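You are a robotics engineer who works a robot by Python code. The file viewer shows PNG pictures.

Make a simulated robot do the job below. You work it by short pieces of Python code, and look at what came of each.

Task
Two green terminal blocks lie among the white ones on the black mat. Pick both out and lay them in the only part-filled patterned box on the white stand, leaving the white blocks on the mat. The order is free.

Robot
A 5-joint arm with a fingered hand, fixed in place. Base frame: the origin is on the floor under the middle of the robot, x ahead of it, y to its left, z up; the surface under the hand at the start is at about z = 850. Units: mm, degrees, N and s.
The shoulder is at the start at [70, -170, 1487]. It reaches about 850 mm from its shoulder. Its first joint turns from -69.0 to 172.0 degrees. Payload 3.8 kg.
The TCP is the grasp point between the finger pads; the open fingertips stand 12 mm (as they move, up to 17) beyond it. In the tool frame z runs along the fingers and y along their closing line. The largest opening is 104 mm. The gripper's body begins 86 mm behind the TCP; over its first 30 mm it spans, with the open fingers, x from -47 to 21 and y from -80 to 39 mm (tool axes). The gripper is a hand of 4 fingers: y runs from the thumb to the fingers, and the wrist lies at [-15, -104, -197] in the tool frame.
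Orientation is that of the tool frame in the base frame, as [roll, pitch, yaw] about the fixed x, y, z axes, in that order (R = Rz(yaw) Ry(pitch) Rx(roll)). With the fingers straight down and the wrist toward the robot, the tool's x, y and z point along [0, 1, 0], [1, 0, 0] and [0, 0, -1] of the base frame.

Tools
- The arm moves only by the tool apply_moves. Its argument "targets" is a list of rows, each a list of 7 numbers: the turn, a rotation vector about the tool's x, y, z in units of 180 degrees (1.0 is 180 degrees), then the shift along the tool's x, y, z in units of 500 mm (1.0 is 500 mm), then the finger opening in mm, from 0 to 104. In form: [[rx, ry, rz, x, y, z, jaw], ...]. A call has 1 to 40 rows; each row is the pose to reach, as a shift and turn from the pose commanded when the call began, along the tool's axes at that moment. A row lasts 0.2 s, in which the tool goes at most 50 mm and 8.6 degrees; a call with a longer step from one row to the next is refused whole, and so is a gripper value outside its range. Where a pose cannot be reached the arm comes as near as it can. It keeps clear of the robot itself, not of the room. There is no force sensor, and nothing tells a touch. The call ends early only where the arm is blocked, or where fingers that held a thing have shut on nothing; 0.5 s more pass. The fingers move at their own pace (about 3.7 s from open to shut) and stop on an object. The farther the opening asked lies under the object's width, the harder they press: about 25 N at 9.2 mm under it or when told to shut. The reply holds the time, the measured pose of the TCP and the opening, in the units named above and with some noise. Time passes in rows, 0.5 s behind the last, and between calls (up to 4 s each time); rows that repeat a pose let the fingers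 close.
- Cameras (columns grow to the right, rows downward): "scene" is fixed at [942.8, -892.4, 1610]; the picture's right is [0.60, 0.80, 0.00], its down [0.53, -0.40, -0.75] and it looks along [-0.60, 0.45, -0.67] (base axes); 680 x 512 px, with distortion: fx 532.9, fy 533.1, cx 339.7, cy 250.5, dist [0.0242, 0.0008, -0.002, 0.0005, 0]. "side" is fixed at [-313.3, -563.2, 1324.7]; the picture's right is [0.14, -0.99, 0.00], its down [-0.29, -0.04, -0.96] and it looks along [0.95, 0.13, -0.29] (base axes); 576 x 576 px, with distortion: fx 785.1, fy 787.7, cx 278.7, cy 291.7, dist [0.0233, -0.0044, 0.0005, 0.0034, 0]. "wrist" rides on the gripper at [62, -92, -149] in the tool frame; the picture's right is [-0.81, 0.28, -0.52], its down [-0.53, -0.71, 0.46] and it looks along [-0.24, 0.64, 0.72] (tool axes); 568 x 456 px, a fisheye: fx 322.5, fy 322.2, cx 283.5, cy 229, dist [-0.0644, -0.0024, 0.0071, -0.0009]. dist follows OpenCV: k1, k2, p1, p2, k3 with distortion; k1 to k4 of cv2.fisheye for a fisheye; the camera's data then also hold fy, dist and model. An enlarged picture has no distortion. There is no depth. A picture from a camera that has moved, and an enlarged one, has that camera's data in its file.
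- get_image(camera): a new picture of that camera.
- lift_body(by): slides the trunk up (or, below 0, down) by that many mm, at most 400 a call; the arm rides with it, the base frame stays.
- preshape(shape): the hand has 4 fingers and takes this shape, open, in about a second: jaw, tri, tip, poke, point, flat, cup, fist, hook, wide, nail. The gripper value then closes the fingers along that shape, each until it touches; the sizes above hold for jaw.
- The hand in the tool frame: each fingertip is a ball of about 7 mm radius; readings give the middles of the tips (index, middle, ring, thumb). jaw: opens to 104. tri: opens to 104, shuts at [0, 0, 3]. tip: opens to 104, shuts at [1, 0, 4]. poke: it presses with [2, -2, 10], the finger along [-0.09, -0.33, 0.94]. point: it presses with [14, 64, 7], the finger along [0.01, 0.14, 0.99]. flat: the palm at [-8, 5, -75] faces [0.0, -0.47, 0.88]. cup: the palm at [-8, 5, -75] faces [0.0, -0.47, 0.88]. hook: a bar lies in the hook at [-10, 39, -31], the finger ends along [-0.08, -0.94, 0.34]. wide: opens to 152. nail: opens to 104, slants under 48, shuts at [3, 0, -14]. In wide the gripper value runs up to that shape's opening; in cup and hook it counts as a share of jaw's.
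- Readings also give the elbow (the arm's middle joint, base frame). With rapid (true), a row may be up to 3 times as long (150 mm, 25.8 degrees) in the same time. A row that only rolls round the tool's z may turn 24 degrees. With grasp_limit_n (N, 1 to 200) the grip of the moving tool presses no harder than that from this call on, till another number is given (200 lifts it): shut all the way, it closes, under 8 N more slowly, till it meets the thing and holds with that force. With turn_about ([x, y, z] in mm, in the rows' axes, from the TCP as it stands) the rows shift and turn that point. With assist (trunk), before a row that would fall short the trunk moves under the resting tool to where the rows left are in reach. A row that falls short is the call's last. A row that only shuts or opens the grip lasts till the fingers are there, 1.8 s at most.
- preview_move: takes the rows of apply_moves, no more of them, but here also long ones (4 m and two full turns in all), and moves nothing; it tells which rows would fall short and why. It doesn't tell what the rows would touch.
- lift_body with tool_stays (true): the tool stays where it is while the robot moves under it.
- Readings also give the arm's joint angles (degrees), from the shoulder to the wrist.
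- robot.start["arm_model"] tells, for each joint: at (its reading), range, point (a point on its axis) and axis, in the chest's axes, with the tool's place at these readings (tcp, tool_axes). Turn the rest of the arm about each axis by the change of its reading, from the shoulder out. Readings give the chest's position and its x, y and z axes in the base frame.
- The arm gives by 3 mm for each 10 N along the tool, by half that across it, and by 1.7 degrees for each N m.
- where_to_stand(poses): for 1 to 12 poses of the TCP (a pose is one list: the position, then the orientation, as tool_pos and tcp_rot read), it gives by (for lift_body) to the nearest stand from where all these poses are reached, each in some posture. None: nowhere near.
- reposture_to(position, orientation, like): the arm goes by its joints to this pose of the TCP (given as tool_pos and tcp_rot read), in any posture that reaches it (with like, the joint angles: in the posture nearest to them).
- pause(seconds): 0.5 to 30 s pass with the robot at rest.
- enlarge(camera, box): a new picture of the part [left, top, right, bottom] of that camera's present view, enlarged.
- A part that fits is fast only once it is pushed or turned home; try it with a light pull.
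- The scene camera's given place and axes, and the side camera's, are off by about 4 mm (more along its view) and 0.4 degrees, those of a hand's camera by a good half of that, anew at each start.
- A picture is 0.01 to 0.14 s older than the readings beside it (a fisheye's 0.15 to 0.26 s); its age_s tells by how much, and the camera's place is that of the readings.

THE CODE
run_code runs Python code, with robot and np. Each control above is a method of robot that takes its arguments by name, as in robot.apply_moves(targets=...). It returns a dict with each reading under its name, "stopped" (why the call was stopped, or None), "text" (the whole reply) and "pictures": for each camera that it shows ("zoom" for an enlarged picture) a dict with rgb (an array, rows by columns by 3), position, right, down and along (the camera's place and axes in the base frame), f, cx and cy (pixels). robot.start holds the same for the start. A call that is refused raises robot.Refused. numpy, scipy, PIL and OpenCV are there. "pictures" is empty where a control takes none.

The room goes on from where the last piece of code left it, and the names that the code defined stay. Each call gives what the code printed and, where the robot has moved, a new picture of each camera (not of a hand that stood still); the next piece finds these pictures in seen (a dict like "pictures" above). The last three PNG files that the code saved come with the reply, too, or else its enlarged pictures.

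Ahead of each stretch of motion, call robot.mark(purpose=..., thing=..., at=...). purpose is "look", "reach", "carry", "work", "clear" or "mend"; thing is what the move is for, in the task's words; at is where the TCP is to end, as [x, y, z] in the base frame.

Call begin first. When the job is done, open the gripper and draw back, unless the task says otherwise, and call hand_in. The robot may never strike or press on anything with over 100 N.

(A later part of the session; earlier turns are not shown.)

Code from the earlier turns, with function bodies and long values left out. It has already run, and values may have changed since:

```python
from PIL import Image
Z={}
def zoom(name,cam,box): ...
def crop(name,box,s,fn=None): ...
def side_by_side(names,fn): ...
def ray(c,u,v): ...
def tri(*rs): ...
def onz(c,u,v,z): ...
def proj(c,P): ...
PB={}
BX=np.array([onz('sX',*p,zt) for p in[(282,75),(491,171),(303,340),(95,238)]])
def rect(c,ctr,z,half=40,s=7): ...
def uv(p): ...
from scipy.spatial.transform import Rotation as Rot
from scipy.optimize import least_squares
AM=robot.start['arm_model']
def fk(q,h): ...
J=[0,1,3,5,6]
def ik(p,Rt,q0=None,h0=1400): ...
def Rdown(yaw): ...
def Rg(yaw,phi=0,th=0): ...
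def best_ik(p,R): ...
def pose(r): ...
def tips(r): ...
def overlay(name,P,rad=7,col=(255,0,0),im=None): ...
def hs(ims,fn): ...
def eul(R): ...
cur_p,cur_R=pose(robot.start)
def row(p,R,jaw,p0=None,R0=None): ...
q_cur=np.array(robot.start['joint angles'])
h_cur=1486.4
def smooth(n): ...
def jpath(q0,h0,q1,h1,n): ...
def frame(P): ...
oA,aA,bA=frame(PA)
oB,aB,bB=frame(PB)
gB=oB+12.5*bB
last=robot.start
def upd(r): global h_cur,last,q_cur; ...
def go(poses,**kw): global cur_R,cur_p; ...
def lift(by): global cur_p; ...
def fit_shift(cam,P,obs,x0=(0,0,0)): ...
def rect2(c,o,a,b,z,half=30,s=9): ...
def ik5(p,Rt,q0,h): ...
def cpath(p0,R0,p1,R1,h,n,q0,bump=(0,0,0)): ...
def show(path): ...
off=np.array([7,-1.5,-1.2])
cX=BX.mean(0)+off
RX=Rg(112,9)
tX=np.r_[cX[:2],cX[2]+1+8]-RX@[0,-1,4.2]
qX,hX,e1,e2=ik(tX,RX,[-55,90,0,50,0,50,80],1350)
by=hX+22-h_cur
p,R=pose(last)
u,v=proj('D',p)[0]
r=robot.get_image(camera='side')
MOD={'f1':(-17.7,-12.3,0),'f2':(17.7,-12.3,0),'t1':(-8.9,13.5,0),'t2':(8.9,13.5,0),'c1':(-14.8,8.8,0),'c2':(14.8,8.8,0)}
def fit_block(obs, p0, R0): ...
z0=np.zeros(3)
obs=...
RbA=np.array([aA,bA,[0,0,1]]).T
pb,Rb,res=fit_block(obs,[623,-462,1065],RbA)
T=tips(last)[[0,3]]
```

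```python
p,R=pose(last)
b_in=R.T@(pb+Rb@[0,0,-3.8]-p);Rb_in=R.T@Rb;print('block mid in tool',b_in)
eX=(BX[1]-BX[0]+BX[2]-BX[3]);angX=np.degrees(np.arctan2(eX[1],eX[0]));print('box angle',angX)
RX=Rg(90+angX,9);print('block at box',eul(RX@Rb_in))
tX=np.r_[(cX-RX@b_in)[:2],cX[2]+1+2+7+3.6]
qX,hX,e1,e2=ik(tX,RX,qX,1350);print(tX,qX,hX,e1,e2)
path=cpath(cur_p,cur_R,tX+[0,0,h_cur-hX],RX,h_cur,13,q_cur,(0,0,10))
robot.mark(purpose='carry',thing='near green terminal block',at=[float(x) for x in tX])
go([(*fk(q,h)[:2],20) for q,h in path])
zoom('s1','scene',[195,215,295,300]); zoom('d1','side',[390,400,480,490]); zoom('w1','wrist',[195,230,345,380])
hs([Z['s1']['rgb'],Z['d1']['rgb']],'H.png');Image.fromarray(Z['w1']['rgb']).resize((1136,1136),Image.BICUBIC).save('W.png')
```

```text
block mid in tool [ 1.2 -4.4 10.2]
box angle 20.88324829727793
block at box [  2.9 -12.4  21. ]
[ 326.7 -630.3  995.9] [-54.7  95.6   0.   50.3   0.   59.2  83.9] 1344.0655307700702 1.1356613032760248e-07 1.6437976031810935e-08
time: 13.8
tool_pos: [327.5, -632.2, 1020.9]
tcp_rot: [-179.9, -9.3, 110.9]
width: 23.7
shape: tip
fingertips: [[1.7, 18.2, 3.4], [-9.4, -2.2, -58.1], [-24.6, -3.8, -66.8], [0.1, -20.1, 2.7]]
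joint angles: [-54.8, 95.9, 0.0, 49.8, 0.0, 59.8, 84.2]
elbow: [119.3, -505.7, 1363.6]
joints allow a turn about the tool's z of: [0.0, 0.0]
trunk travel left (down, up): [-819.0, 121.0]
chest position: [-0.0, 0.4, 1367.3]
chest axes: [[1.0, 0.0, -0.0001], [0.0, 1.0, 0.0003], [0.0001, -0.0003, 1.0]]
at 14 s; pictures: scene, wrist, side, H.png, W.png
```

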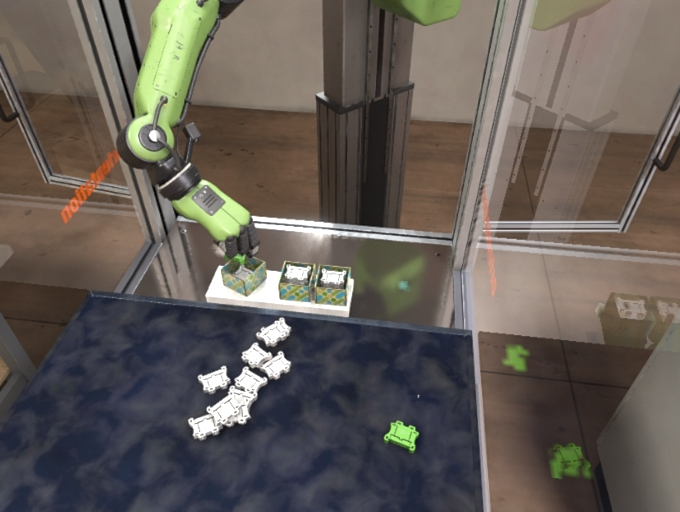

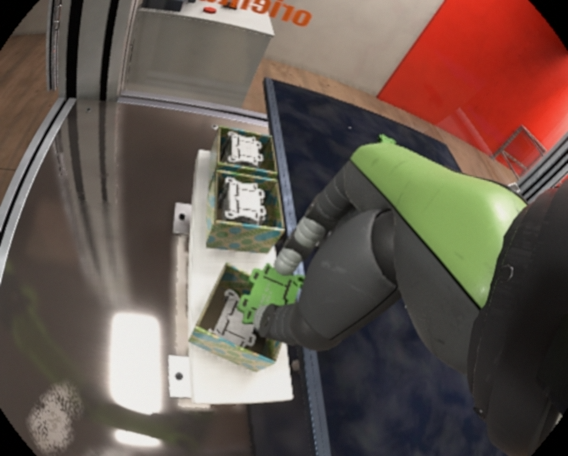

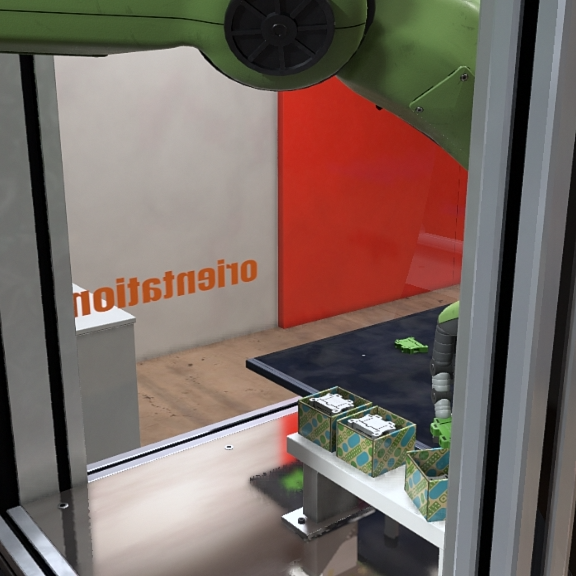

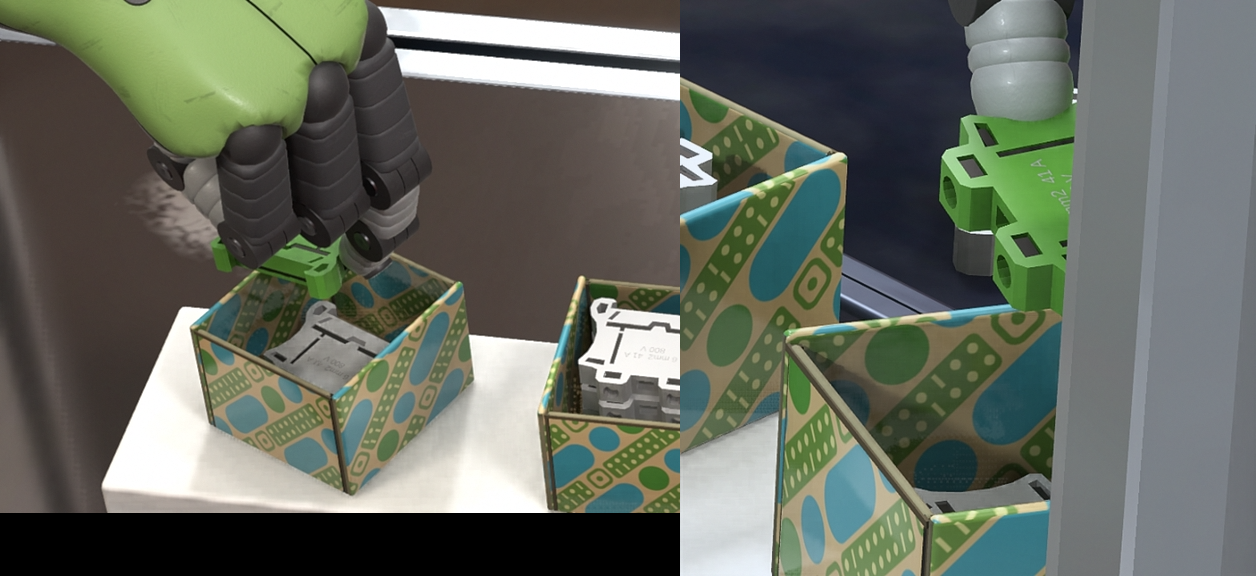

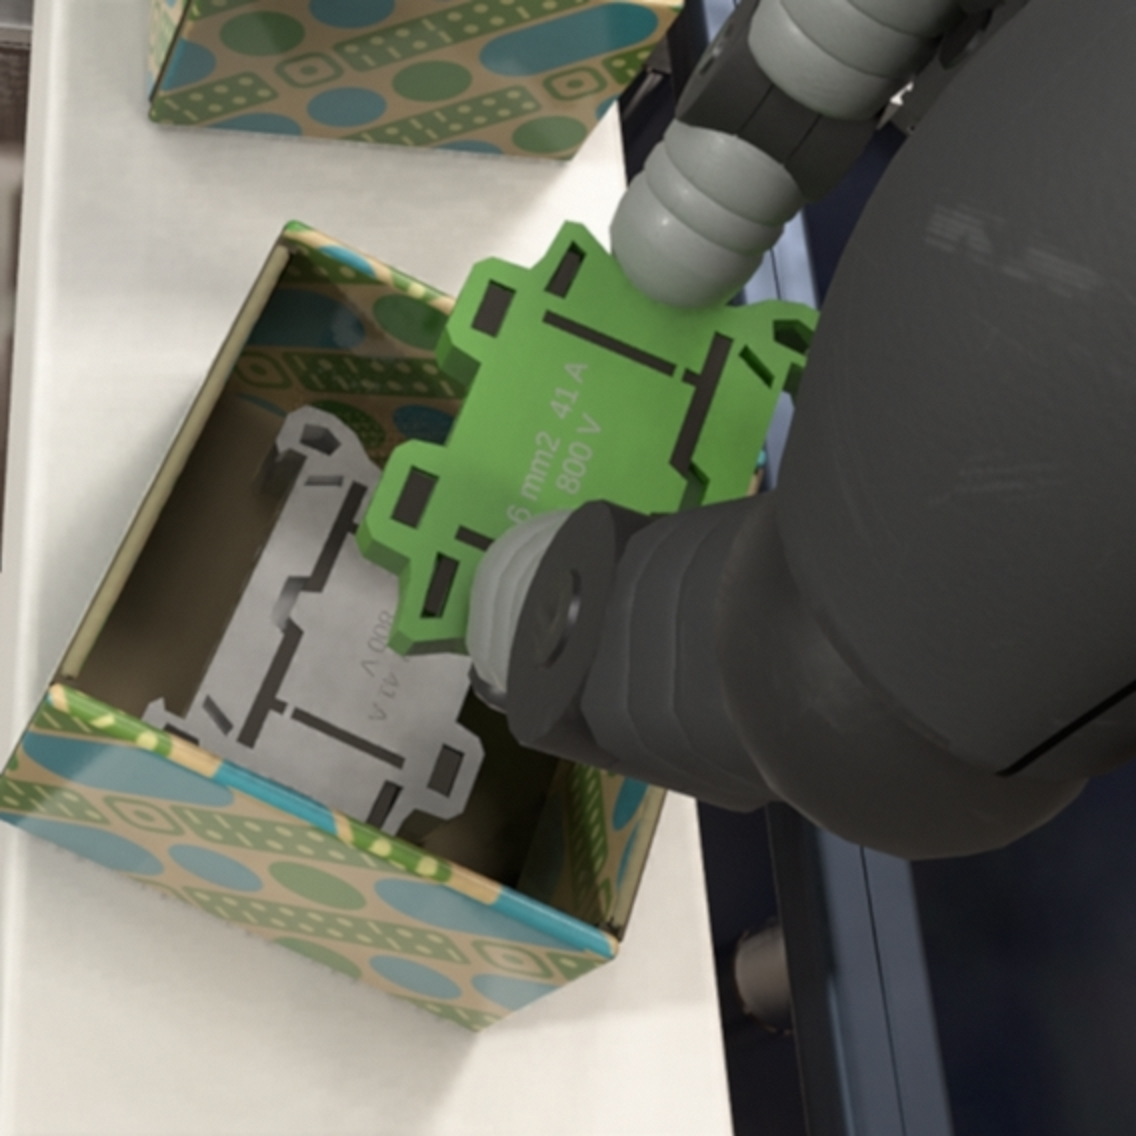

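```python
h2=lambda u,v:((u+.5)/2-.5,(v+.5)/2-.5)
p,R=pose(last)
ow=[('w1',k,h2(*o),z0) for k,o in dict(t1=(415,497),t2=(494,309),c1=(440,586),c2=(568,270),f2=(795,335)).items()]
of_=[('d1','t2',(290,165),off),('d1','t1',(347,245),off),('d1','c2',(305,135),off),('s1','f2',(321,272),off)]
ax=np.array([np.cos(np.radians(angX)),np.sin(np.radians(angX)),0]);RBox=np.array([ax,[-ax[1],ax[0],0],[0,0,1]]).T
sh,res=fit_shift('w1',BX,[h2(58,694),h2(292,233),h2(765,458),h2(610,947)]);print('box by wrist: shift',sh,res)
for nm,o,c in(('wrist',ow,BX.mean(0)+sh),('fixed',of_,cX),('all',ow+of_,cX)):
    pb,Rb,res=fit_block(o,p+R@b_in,R@Rb_in);print(nm,pb,eul(Rb),'mid in box frame',(pb+Rb@[0,0,-3.8]-c)@RBox,res)
print('kin',(p+R@b_in-cX)@RBox,'tips',(tips(last)[[0,3]]-cX)@RBox)
```

```text
box by wrist: shift [7.  1.1 0.6] [ 0.4  1.2 -0.3 -2.9 -3.5  2.3  2.9 -0.7]
wrist [ 323.4 -630.7 1015.6] [ -5.9 -11.1  21.8] mid in box frame [ 1.  -4.8 27.8] [ 0.   0.   0.  -0.1 -0.   0.  -0.   0.   0.  -0. ]
fixed [ 320.6 -630.9 1012.8] [  6.2 -10.   18.8] mid in box frame [-0.8 -0.8 26.8] [ 0.5 -0.1 -0.5 -0.1  0.7  0.5  0.6 -0.3]
all [ 324.3 -631.1 1013.4] [ -5.6 -10.3  20.1] mid in box frame [ 2.6 -3.  27.4] [ 0.2 -0.   0.5  0.4 -0.1 -0.1  0.4  0.8  0.1  1.2  0.1 -0.  -0.6  0.   0.3 -0.2  2.  -0.9]
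kin [ 0.1 -2.  28.7] tips [[ 22.7  -2.6  35.5]
 [-15.6  -4.3  36. ]]
at 14 s; pictures: none, as the robot has not moved
```

```python
robot.mark(purpose='carry',thing='near green terminal block',at=[327.5,-632.2,995.4])
lift(-25.5)
zoom('s1','scene',[205,235,285,295]); zoom('d1','side',[398,420,468,490]); zoom('w1','wrist',[195,220,355,380])
hs([Z['s1']['rgb'],Z['d1']['rgb']],'H.png');Image.fromarray(Z['w1']['rgb']).save('W.png')
```

```text
time: 14.8
tool_pos: [326.8, -631.2, 995.1]
tcp_rot: [-179.9, -9.2, 110.8]
width: 23.7
shape: tip
fingertips: [[1.7, 18.2, 3.4], [-9.4, -2.2, -58.1], [-24.6, -3.8, -66.8], [0.1, -20.1, 2.7]]
joint angles: [-54.8, 95.8, 0.0, 49.9, 0.0, 59.6, 84.3]
elbow: [115.3, -506.5, 1338.8]
trunk travel left (down, up): [-793.0, 147.0]
chest position: [-0.2, 0.0, 1341.4]
chest axes: [[1.0, 0.0, 0.0001], [0.0, 1.0, 0.0], [-0.0001, 0.0, 1.0]]
at 15 s; pictures: scene, wrist, side, H.png, W.png
```

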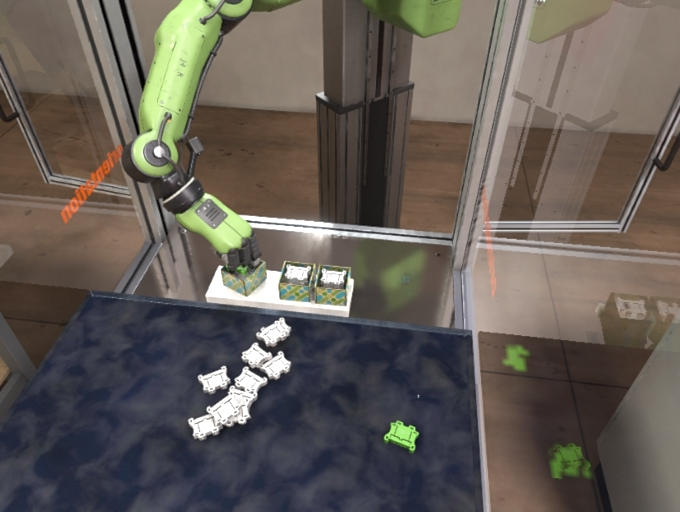

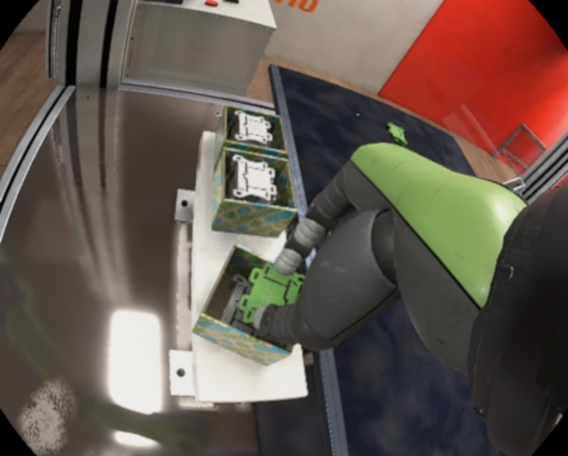

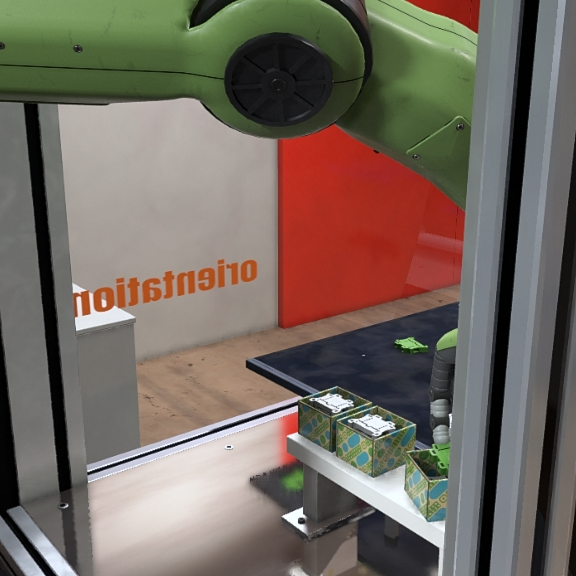

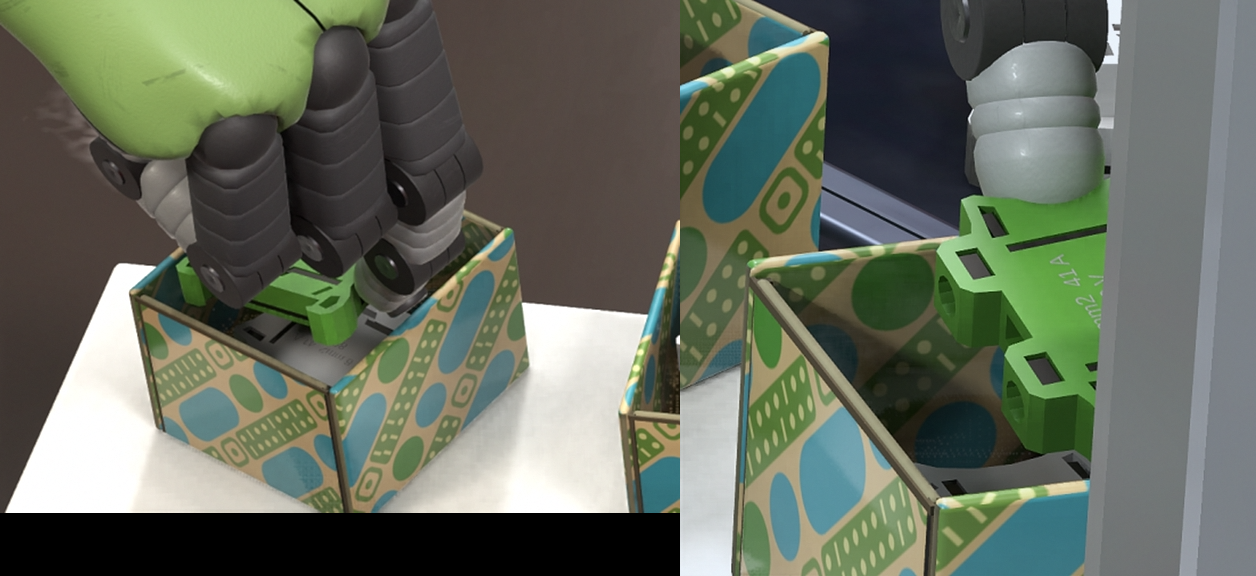

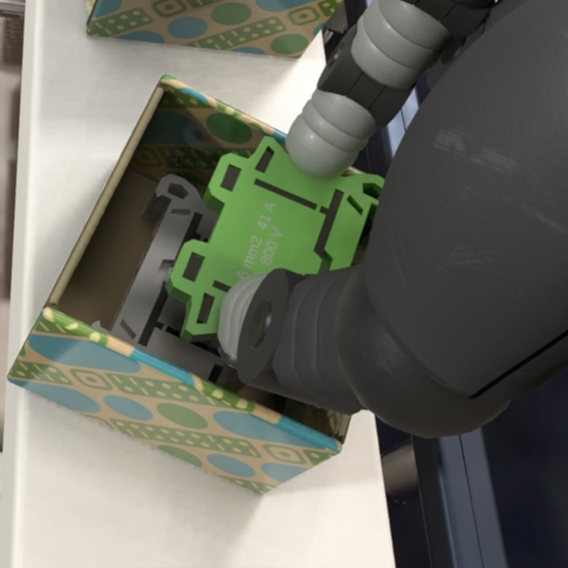

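```python
robot.mark(purpose='clear',thing='near green terminal block',at=[326.8,-631.2,995.1])
go([(cur_p,cur_R,37)])
zoom('s1','scene',[205,235,285,295]); zoom('d1','side',[398,420,468,490]); zoom('w1','wrist',[195,220,355,380])
hs([Z['s1']['rgb'],Z['d1']['rgb']],'H.png');Image.fromarray(Z['w1']['rgb']).save('W.png')
```

```text
time: 16.1
tool_pos: [326.7, -631.4, 994.6]
tcp_rot: [-179.9, -9.2, 110.8]
width: 37.8
shape: tip
fingertips: [[-0.1, 25.2, 3.3], [-8.8, -4.1, -47.8], [-25.3, -7.0, -57.6], [0.2, -25.0, 3.1]]
joint angles: [-54.8, 95.8, 0.0, 49.9, 0.0, 59.6, 84.2]
elbow: [115.3, -506.5, 1338.8]
joints allow a turn about the tool's z of: [0.0, 0.0]
trunk travel left (down, up): [-793.0, 147.0]
chest position: [0.0, -0.5, 1341.5]
chest axes: [[1.0, 0.0, 0.0], [0.0, 1.0, 0.0004], [0.0, -0.0004, 1.0]]
at 16 s; pictures: scene, wrist, side, H.png, W.png
```

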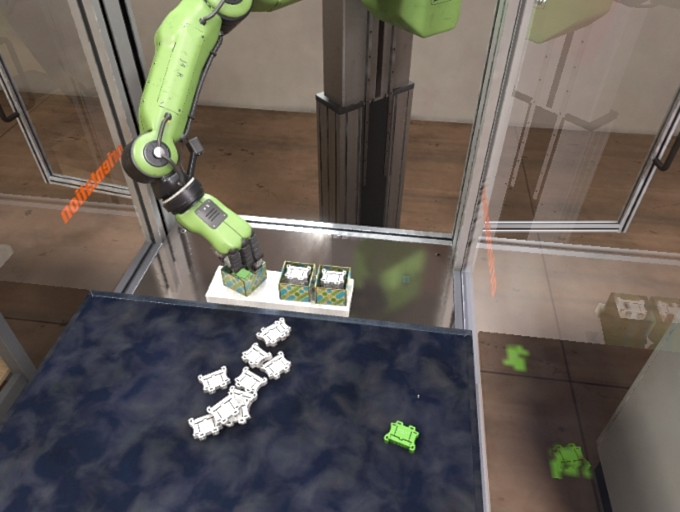

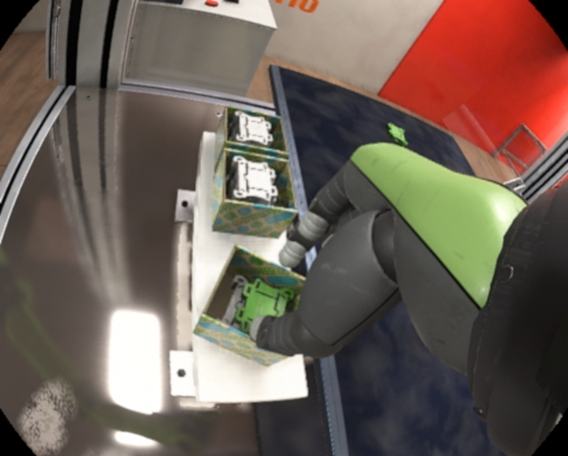

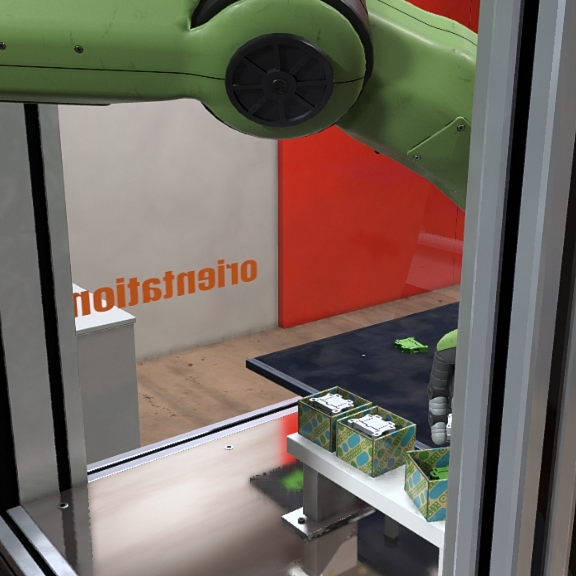

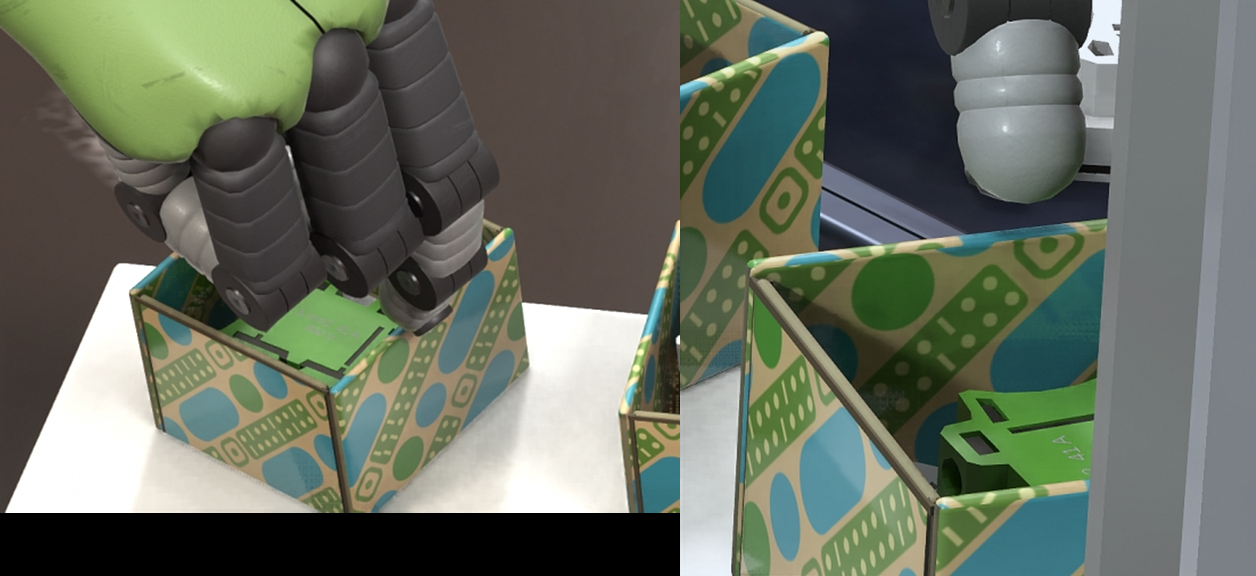

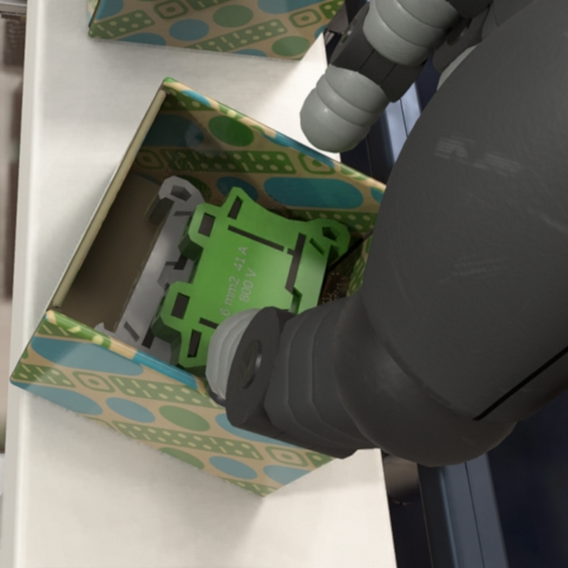

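```python
gN=np.array([3,0,-14.]);cB=np.r_[(gB+off)[:2],948.8]
for th in (0,-2):
  for yaw in (104,107,110,113,116):
    L=[]
    for phi in range(-60,-35,2):
        R=Rg(yaw,phi,th)
        q,h,e1,e2=ik(cB-R@gN,R,[-53,130,0,50,0,10,100],1050)
        if e1<.3 and e2<.1: L.append((phi,int(h),int(q[0]),int(q[1]),int(q[3])))
    print(th,yaw,L)
for phi in (-20,-25,-30,-35,-40):
    R=Rg(111,phi);print(phi,ik(cX+[0,0,10]-R@gN,R,[-45,75,0,70,0,10,40],1450))
for n,(u_,v_) in dict(a=(290,328),b=(291,362),c=(267,380),d=(256,396),e=(250,415),f=(218,430)).items(): print(uv(onz('S',u_,v_,950)+off))
```

```text
0 104 []
0 107 []
0 110 [(-58, 1089, -65, 142, 49), (-56, 1084, -65, 142, 47), (-54, 1077, -65, 142, 45), (-52, 1068, -64, 142, 43), (-50, 1056, -64, 142, 40), (-48, 1039, -64, 142, 36), (-46, 1005, -64, 143, 28)]
0 113 [(-60, 1035, -58, 141, 50), (-58, 1033, -59, 141, 48), (-56, 1028, -59, 141, 46), (-54, 1020, -59, 141, 43), (-52, 1009, -59, 142, 40), (-50, 986, -60, 142, 33)]
0 116 [(-60, 977, -53, 141, 47), (-58, 972, -54, 141, 44), (-56, 963, -54, 141, 40), (-54, 931, -56, 143, 31)]
-2 104 []
-2 107 [(-44, 1033, -65, 143, 31)]
-2 110 [(-60, 1072, -63, 141, 52), (-58, 1068, -62, 141, 50), (-56, 1063, -62, 141, 48), (-54, 1056, -62, 141, 46), (-52, 1047, -62, 141, 44), (-50, 1034, -61, 141, 41), (-48, 1016, -61, 142, 37), (-46, 972, -62, 143, 26)]
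-2 113 [(-60, 1013, -56, 140, 51), (-58, 1011, -56, 141, 49), (-56, 1005, -56, 141, 46), (-54, 997, -56, 141, 43), (-52, 983, -57, 141, 39), (-50, 943, -58, 143, 28)]
-2 116 [(-60, 952, -51, 141, 46), (-58, 945, -52, 141, 43), (-56, 928, -53, 142, 37)]
-20 (array([-48.3,  81. ,   0. ,  70.9,   0. ,  16.8,  52.4]), np.float64(1433.0106495249775), np.float64(2.3672883844833493e-07), np.float64(1.879480954505446e-08))
-25 (array([-45.4,  77. ,   0. ,  72.7,   0. ,  11.4,  45.1]), np.float64(1444.8133433287605), np.float64(7.361850544770682e-08), np.float64(6.4033249070739035e-09))
-30 (array([-41.5,  71.9,   0. ,  73.4,   0. ,   7.1,  36.6]), np.float64(1458.3884929095339), np.float64(1.2502756730251553e-07), np.float64(1.3721214212417883e-08))
-35 (array([-36.3,  65.4,   0. ,  72.2,   0. ,   4.3,  26.3]), np.float64(1477.1750465624148), np.float64(4.4362038714727846e-07), np.float64(6.616392571891824e-08))
-40 (array([-31.8,  60.7,   0. ,  70. ,   0. ,   3.1,  17.7]), np.float64(1487.3999999999999), np.float64(5.712032273140984), np.float64(1.0478009058919397))
[-120.9  768.   948.8]
[-105.8  832.5  948.8]
[-134.   868.6  948.8]
[-143.1  896.9  948.8]
[-143.7  927.3  948.8]
[-180.5  954.9  948.8]
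at 16 s; pictures: none, as the robot has not moved
```

```python
RB=Rg(110.5,-50,-1);tB=cB-RB@gN
qB,hB,e1,e2=ik(tB,RB,[-53,130,0,50,0,10,100],1050);print(tB,qB,hB,e1,e2)
q0=ik5(cur_p,cur_R,q_cur,h_cur)
p_up=cur_p+[12,0,55]
path1=cpath(cur_p,cur_R,p_up,Rg(111,0),h_cur,5,q0);show(path1)
path2=jpath(path1[-1][0],h_cur,qB,h_cur,16);show(path2)
robot.mark(purpose='clear',thing='part-filled patterned box',at=[float(x) for x in p_up])
go([(*fk(q,h)[:2],j) for (q,h),j in zip(path1,(37,41,47,54,65))])
robot.mark(purpose='reach',thing='far green terminal block',at=[float(x) for x in tB])
upd(robot.preshape(shape='nail'))
go([(*fk(q,h)[:2],45) for q,h in path2])
p,R=pose(last);u,v=proj('D',p)[0];us,vs=proj('S',p)[0]
zoom('d1','side',[int(u-50),int(v-55),int(u+30),int(v+25)]); zoom('s1','scene',[int(us-55),int(vs-55),int(us+45),int(vs+20)]);zoom('w1','wrist',[215,200,345,370])
hs([Z['s1']['rgb'],Z['d1']['rgb']],'H.png');Image.fromarray(Z['w1']['rgb']).save('W.png');print(tips(last))
```

```text
[ 710.  -617.   942.1] [-62.3 142.2   0.   40.3   0.   13.9  98.4] 1035.756979327629 5.086077949977259e-07 1.362601467358874e-07
[-54.5  96.   49.4  60.8  84. ] tcp [-217.3  676.5  999.3] cam [-287.4  605.4 1156. ] wr [-332.7  677.  1190.9] el [-278.8  439.  1338.1] [179.7  -9.4 111.6] 
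[-54.   96.7  47.6  64.2  84.1] tcp [-215.2  678.6 1012.9] cam [-289.6  610.5 1169. ] wr [-333.5  683.5 1202.7] el [-275.8  441.2 1341.2] [179.  -10.1 113.2] 14 mm 1.8 deg
[-53.2  97.6  45.6  68.1  84.1] tcp [-212.7  681.1 1029.2] cam [-291.8  616.2 1184.3] wr [-334.1  690.7 1216.8] el [-272.4  443.8 1345. ] [178.2 -10.8 115.1] 17 mm 2.0 deg
[-52.6  98.4  44.   71.1  84.2] tcp [-210.6  683.2 1042.9] cam [-293.4  620.7 1197. ] wr [-334.3  696.3 1228.8] el [-269.5  445.8 1348.2] [177.5 -11.2 116.6] 14 mm 1.6 deg
[-52.3  98.7  43.3  72.3  84.2] tcp [-209.7  684.1 1048.6] cam [-293.9  622.5 1202.3] wr [-334.2  698.5 1233.8] el [-268.3  446.6 1349.6] [177.2 -11.3 117.3] 6 mm 0.6 deg
[-52.4  99.2  43.3  71.6  84.3] tcp [-208.7  688.  1049.8] cam [-291.1  624.9 1203.9] wr [-331.3  700.6 1236.5] el [-266.4  447.9 1351.3] [177.6 -10.6 117. ] 
[-52.7 100.6  43.2  69.8  84.8] tcp [-205.5  699.1 1053.6] cam [-283.1  631.6 1208.3] wr [-322.9  706.2 1243.9] el [-260.8  451.5 1355.8] [178.8  -8.8 116.4] 12 mm 2.2 deg
[-53.2 102.7  43.   66.9  85.5] tcp [-200.1  716.1 1059.8] cam [-270.3  641.8 1214.9] wr [-309.2  714.5 1255.1] el [-251.9  456.9 1362.7] [-179.7   -5.9  115.6] 19 mm 3.4 deg
[-53.9 105.5  42.8  63.2  86.4] tcp [-191.9  738.  1068.8] cam [-253.   654.7 1223.2] wr [-290.6  724.5 1269.1] el [-239.8  463.4 1371.2] [-177.9   -2.   114.7] 25 mm 4.3 deg
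[-54.6 108.8  42.6  58.7  87.5] tcp [-180.5  763.5 1080.6] cam [-231.5  669.2 1232.3] wr [-267.3  735.3 1284.8] el [-224.8  470.4 1380.8] [-176.2    2.7  113.9] 30 mm 5.1 deg
[-55.5 112.4  42.3  53.8  88.7] tcp [-165.3  791.  1095.2] cam [-206.3  684.6 1241.8] wr [-239.8  745.9 1301.2] el [-207.1  477.3 1390.8] [-174.7    8.   113.3] 35 mm 5.6 deg
[-56.4 116.4  42.1  48.5  89.9] tcp [-146.1  819.  1112.3] cam [-178.   699.9 1251.2] wr [-208.8  755.4 1317.4] el [-187.4  483.6 1400.6] [-173.7   13.8  112.8] 38 mm 5.9 deg
[-57.3 120.4  41.8  43.1  91.3] tcp [-122.8  846.  1131.4] cam [-147.3  714.2 1260.1] wr [-175.1  763.1 1332.5] el [-166.1  488.9 1409.7] [-173.2   19.7  112.5] 40 mm 6.0 deg
[-58.2 124.5  41.5  37.6  92.6] tcp [ -95.9  870.6 1151.8] cam [-115.1  727.1 1268.2] wr [-140.1  768.6 1346. ] el [-144.   492.8 1417.7] [-173.2   25.6  112.3] 42 mm 5.9 deg
[-59.1 128.4  41.3  32.4  93.9] tcp [ -66.5  891.7 1172.5] cam [ -82.6  737.8 1275.2] wr [-105.1  771.8 1357.3] el [-122.1  495.4 1424.5] [-173.9   31.3  112. ] 42 mm 5.7 deg
[-60.  132.1  41.   27.4  95.1] tcp [ -36.1  908.7 1192.4] cam [ -50.9  746.2 1281.2] wr [ -71.5  772.8 1366.5] el [-101.1  496.6 1429.9] [-175.    36.5  111.7] 40 mm 5.3 deg
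[-60.7 135.4  40.8  23.   96.1] tcp [  -6.5  921.3 1210.5] cam [ -21.7  752.3 1286.1] wr [ -40.9  772.1 1373.5] el [ -82.1  496.6 1434. ] [-176.5   41.1  111.2] 37 mm 4.7 deg
[-61.4 138.1  40.6  19.3  97. ] tcp [  20.1  929.9 1225.8] cam [   3.7  756.2 1289.8] wr [ -14.8  770.2 1378.5] el [ -65.9  495.9 1436.9] [-178.2   44.8  110.7] 32 mm 4.0 deg
[-61.9 140.3  40.4  16.4  97.7] tcp [  41.6  935.1 1237.6] cam [  23.6  758.5 1292.4] wr [   5.5  767.9 1381.8] el [ -53.4  494.9 1438.7] [-179.9   47.6  110. ] 25 mm 3.1 deg
[-62.2 141.7  40.3  14.5  98.2] tcp [  55.8  937.8 1245.2] cam [  36.6  759.6 1294. ] wr [  18.6  766.1 1383.6] el [ -45.3  494.1 1439.8] [178.9  49.4 109.5] 16 mm 2.0 deg
[-62.3 142.2  40.3  13.9  98.4] tcp [  60.9  938.6 1247.8] cam [  41.2  759.9 1294.5] wr [  23.2  765.4 1384.2] el [ -42.4  493.7 1440.1] [178.4  50.  109.3] 6 mm 0.7 deg
time: 17.6
tool_pos: [338.8, -632.7, 1050.3]
tcp_rot: [177.2, -11.2, 117.2]
width: 61.3
shape: tip
fingertips: [[-0.1, 38.8, 3.8], [-8.9, -4.6, -46.9], [-24.9, -7.5, -55.9], [0.1, -39.9, 2.8]]
joint angles: [-52.2, 98.8, 0.0, 42.9, 0.0, 72.6, 84.3]
elbow: [128.5, -507.3, 1350.8]
joints allow a turn about the tool's z of: [0.0, 0.0]
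trunk travel left (down, up): [-793.0, 147.0]
chest position: [0.0, -0.5, 1341.5]
chest axes: [[1.0, 0.0, 0.0], [0.0, 1.0, 0.0004], [0.0, -0.0004, 1.0]]
time: 18.5
tool_pos: [338.5, -632.7, 1049.9]
tcp_rot: [177.2, -11.2, 117.2]
width: 98.0
shape: nail
fingertips: [[0.6, 58.9, 1.5], [-8.9, -4.6, -46.9], [-24.9, -7.5, -55.9], [-0.1, -59.0, 2.3]]
joint angles: [-52.3, 98.8, 0.0, 42.9, 0.0, 72.6, 84.3]
elbow: [128.5, -507.3, 1350.8]
trunk travel left (down, up): [-793.0, 147.0]
chest position: [0.0, -0.5, 1341.5]
chest axes: [[1.0, 0.0, 0.0], [0.0, 1.0, 0.0003], [0.0, -0.0003, 1.0]]
time: 22.4
tool_pos: [711.6, -619.9, 1248.9]
tcp_rot: [178.7, 50.1, 109.3]
width: 44.0
shape: nail
fingertips: [[0.7, 28.9, -13.9], [-8.9, -4.6, -46.9], [-24.9, -7.5, -55.9], [1.3, -30.8, -14.5]]
joint angles: [-62.6, 142.2, 0.0, 39.3, 0.0, 14.4, 98.5]
elbow: [322.4, -379.3, 1437.9]
joints allow a turn about the tool's z of: [0.0, 0.0]
trunk travel left (down, up): [-793.0, 147.0]
chest position: [-0.2, -0.4, 1341.2]
chest axes: [[1.0, 0.0, 0.0002], [0.0, 1.0, 0.0003], [-0.0002, -0.0003, 1.0]]
[[ 734.7 -599.5 1257.7]
 [ 696.3 -593.3 1285.7]
 [ 694.5 -597.5 1303.7]
 [ 678.5 -619.4 1256.8]]
at 22 s; pictures: scene, wrist, side, H.png, W.png
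```

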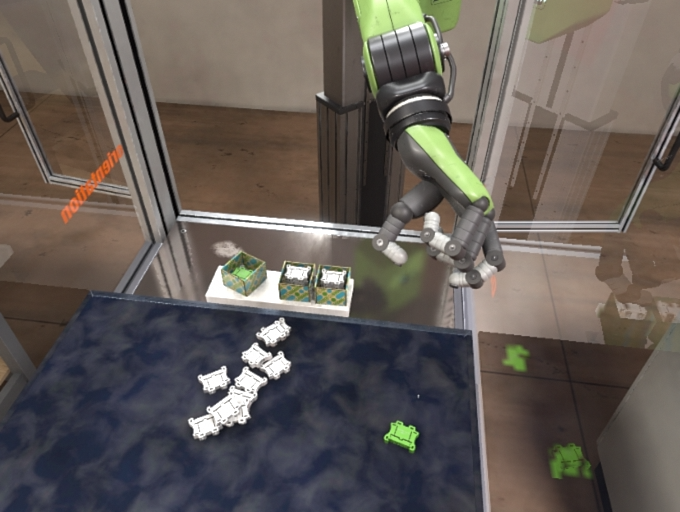

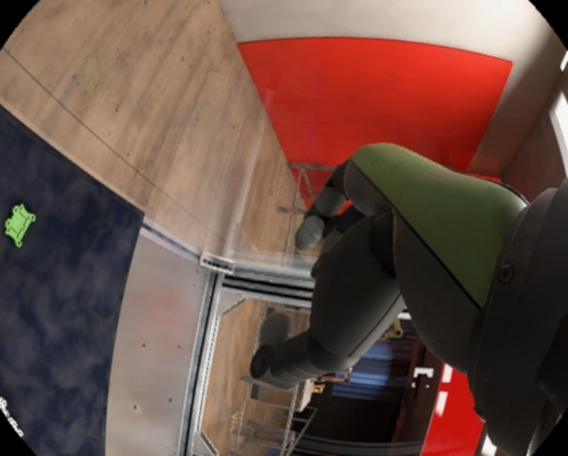

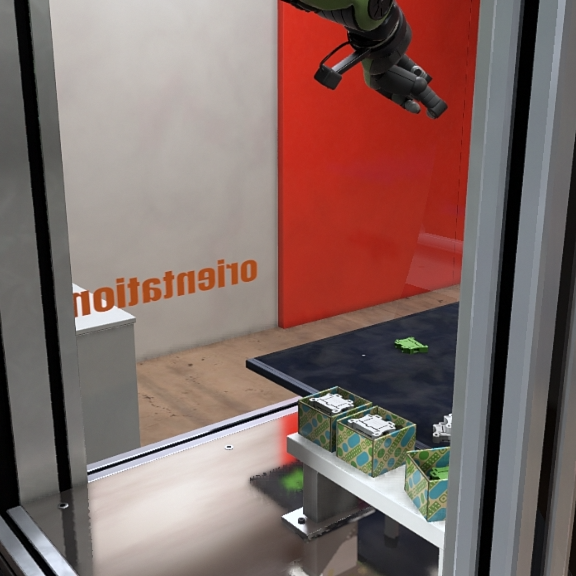

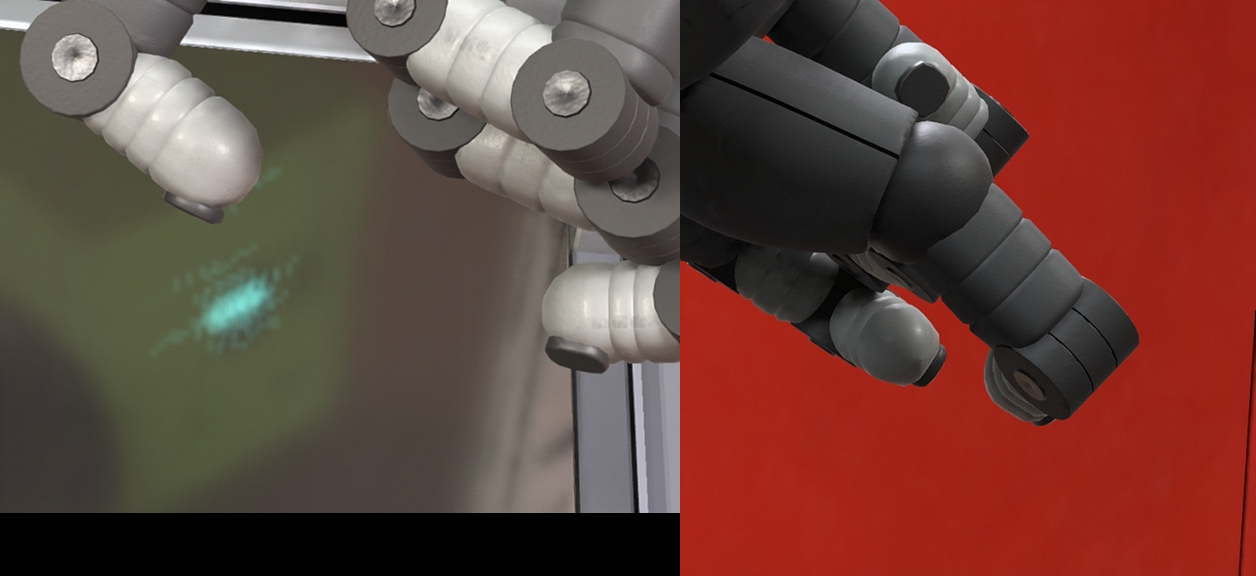

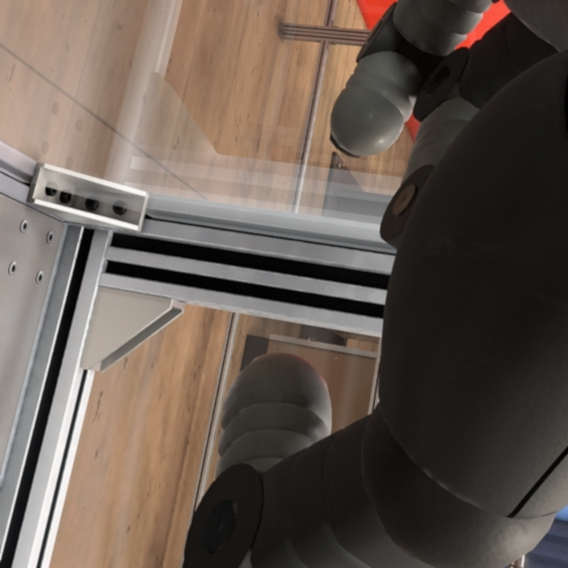

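```python
lift(-285)
zoom('s1','scene',[353,385,463,468]); zoom('d1','side',[370,295,440,365]); zoom('w1','wrist',[205,205,345,385])
T=tips(last)[[0,3]];print(T)
for n in('s1','d1','w1'): print(n,proj(n,T-(off if n!='w1' else 0)))
hs([overlay('s1',T-off),overlay('d1',T-off)],'H.png')
im=overlay('w1',T); im=overlay('w1',np.array(list(PB.values()))+off,0.5,(0,0,255),im)
hs([im,Z['w1']['rgb']],'W.png')
```

```text
time: 26.1
tool_pos: [710.1, -620.2, 964.7]
tcp_rot: [178.8, 50.1, 109.4]
width: 44.0
shape: nail
fingertips: [[0.7, 28.9, -13.9], [-8.9, -4.6, -46.9], [-24.9, -7.5, -55.9], [1.3, -30.8, -14.5]]
joint angles: [-62.7, 142.2, 0.0, 39.0, 0.0, 14.8, 98.5]
elbow: [321.0, -377.8, 1153.4]
trunk travel left (down, up): [-508.0, 432.0]
chest position: [0.2, -1.2, 1055.7]
chest axes: [[1.0, 0.0, -0.0002], [0.0, 1.0, 0.0003], [0.0002, -0.0003, 1.0]]
[[ 733.2 -599.8  973.5]
 [ 677.  -619.7  972.6]]
s1 [[425.7 327. ]
 [176.6 186.4]]
d1 [[298.1 198. ]
 [431.8 322.7]]
w1 [[367.8 105.7]
 [283.9 366.2]]
at 26 s; pictures: scene, wrist, side, H.png, W.png
```

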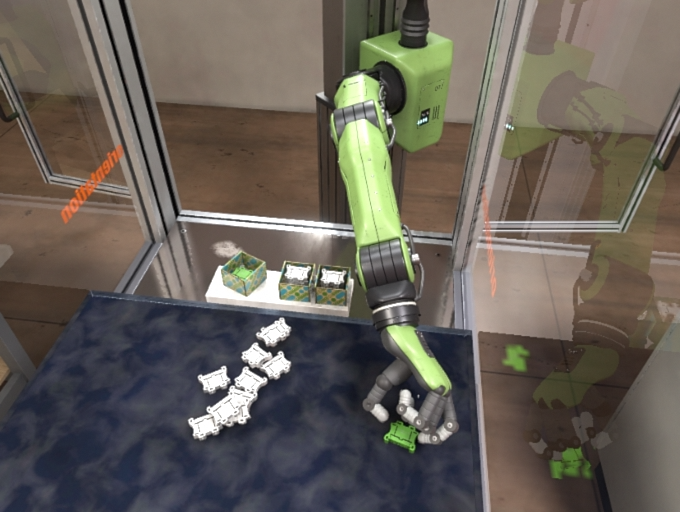

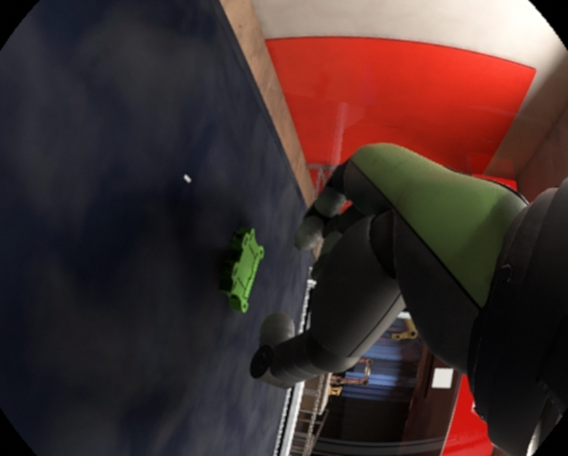

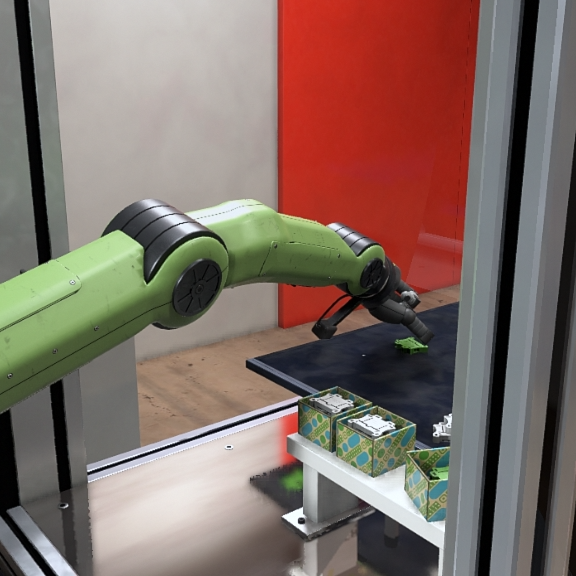

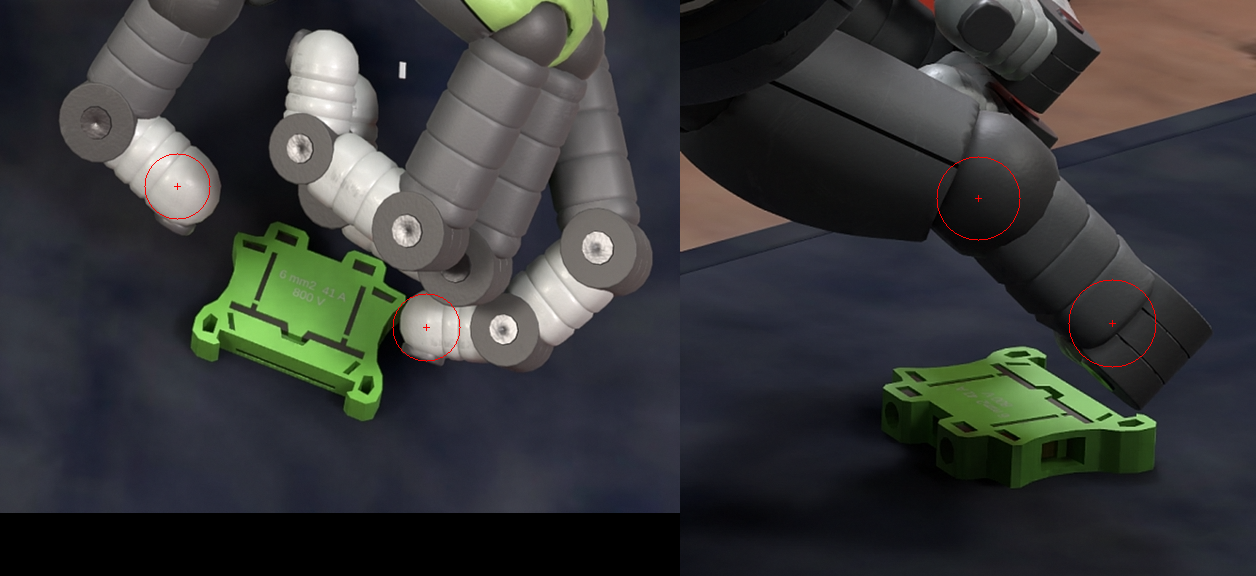

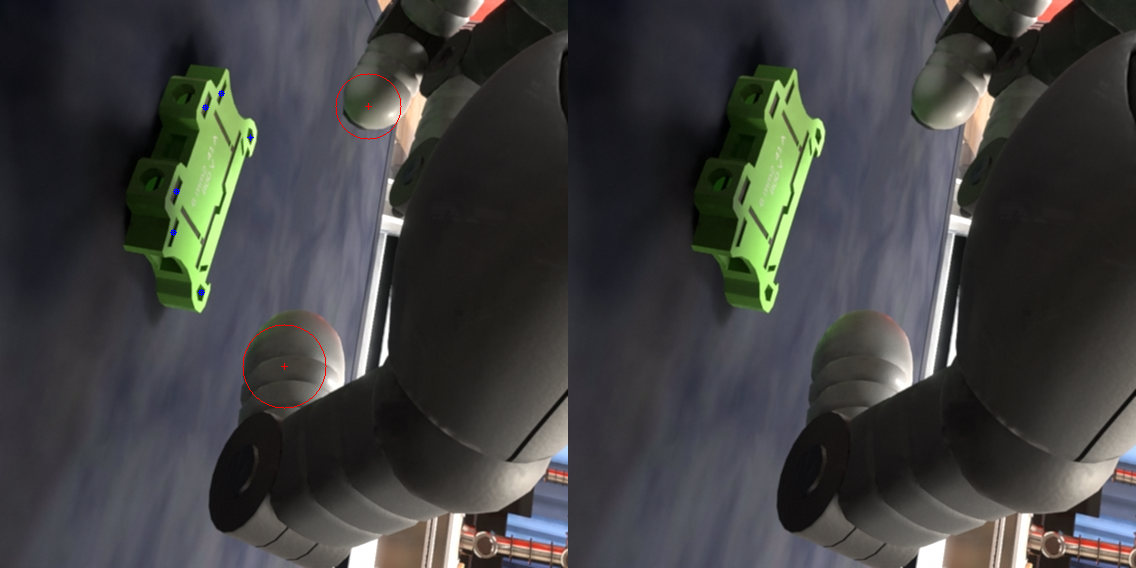

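```python
p,R=pose(last);err=p-cur_p;print('tracking offset',err,'fk of readings',fk(q_cur,h_cur)[0])
gN=np.array(last['fingertips'])[[0,3]].mean(0)
goal=np.r_[(gB+off+1.0*bB)[:2],949.0]
best=None
for yaw in np.arange(109,112.1,.25):
    for phi in np.arange(-52,-48.9,.5):
        Rt=Rg(yaw,phi,0);t=goal-Rt@gN-err
        q,h,e1,e2=ik(t,Rt,qB,1050)
        c=abs(h-1056.5)+50*e1+2*abs(phi+50.5)-yaw
        if best is None or c<best[0]: best=(c,yaw,phi,q,h,t,Rt)
print(best[:6]);_,yawB,phiB,qB2,_,t,Rt=best
hm=1056.5;q=ik5(cur_p,cur_R,q_cur,hm);path=[];rv=Rot.from_matrix(cur_R.T@Rt).as_rotvec()
for sxy,sz in zip((.3,.75,1,1,1,1),(.12,.35,.6,.8,.93,1)):
    q=ik5(cur_p+(t-cur_p)*[sxy,sxy,sz],cur_R@Rot.from_rotvec(rv*sz).as_matrix(),q,hm);path.append((q,hm))
show(path)
robot.mark(purpose='reach',thing='far green terminal block',at=[float(x) for x in t+err])
go([(*fk(q,h)[:2],45) for q,h in path])
zoom('s1','scene',[353,395,463,478]); zoom('d1','side',[375,305,445,375]); zoom('w1','wrist',[225,205,355,385])
T=tips(last)[[0,3]];print(T,goal)
hs([Z['s1']['rgb'],Z['d1']['rgb']],'H.png');Image.fromarray(Z['w1']['rgb']).save('W.png')
```

```text
tracking offset [ 0.1 -3.2  1.9] fk of readings [ 710.2 -619.5  964.8]
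(np.float64(-109.32035381292256), np.float64(110.75), np.float64(-50.5), array([-63.4, 142.4,   0. ,  43.1,   0. ,  10.4,  97.9]), np.float64(1055.0703612181997), array([ 709.8, -611.6,  938.9]))
[-62.2 142.2  41.1  13.2  98.2] tcp [ 62.1 937.5 960. ] cam [  42.   758.8 1006.7] wr [  24.1  764.3 1096.4] el [ -42.5  493.6 1155.6] [178.6  50.  109.5] 
[-62.2 142.2  42.3  12.1  98. ] tcp [ 63.7 935.7 954.5] cam [  43.4  757.1 1001.2] wr [  25.8  762.7 1091. ] el [ -42.4  493.6 1155.7] [178.8  50.1 109.9] 6 mm 0.2 deg
[-62.5 142.2  43.   11.2  97.9] tcp [ 64.6 934.7 948.5] cam [ 44.4 756.1 995.3] wr [  27.3  761.7 1085.2] el [ -41.6  493.9 1154.4] [179.2  50.2 110.2] 6 mm 0.3 deg
[-63.  142.3  43.1  10.7  97.9] tcp [ 64.6 934.7 943.7] cam [ 44.8 756.1 990.6] wr [  28.2  761.6 1080.5] el [ -40.6  494.5 1152.2] [179.6  50.4 110.5] 5 mm 0.3 deg
[-63.4 142.4  43.1  10.4  97.9] tcp [ 64.6 934.7 940.6] cam [ 45.1 756.  987.5] wr [  28.8  761.6 1077.5] el [ -40.   494.8 1150.7] [179.9  50.5 110.6] 3 mm 0.2 deg
[-63.6 142.4  43.1  10.2  98. ] tcp [ 64.6 934.7 938.9] cam [ 45.3 756.  985.8] wr [  29.1  761.5 1075.9] el [ -39.6  495.  1150. ] [-180.    50.5  110.7] 2 mm 0.1 deg
time: 27.7
tool_pos: [710.4, -613.8, 941.5]
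tcp_rot: [-179.6, 50.5, 110.8]
width: 44.0
shape: nail
fingertips: [[0.7, 28.9, -13.9], [-8.9, -4.6, -46.9], [-24.9, -7.5, -55.9], [0.0, -29.4, -13.8]]
joint angles: [-64.2, 142.5, 0.0, 41.4, 0.0, 11.5, 98.3]
elbow: [326.1, -374.2, 1143.3]
joints allow a turn about the tool's z of: [0.0, 0.0]
trunk travel left (down, up): [-508.0, 432.0]
chest position: [-1.5, 0.9, 1056.5]
chest axes: [[1.0, 0.0001, 0.0004], [-0.0001, 1.0, -0.0003], [-0.0004, 0.0003, 1.0]]
[[ 733.6 -593.2  949.7]
 [ 679.2 -614.1  950.4]] [ 704.9 -604.3  949. ]
at 28 s; pictures: scene, wrist, side, H.png, W.png
```

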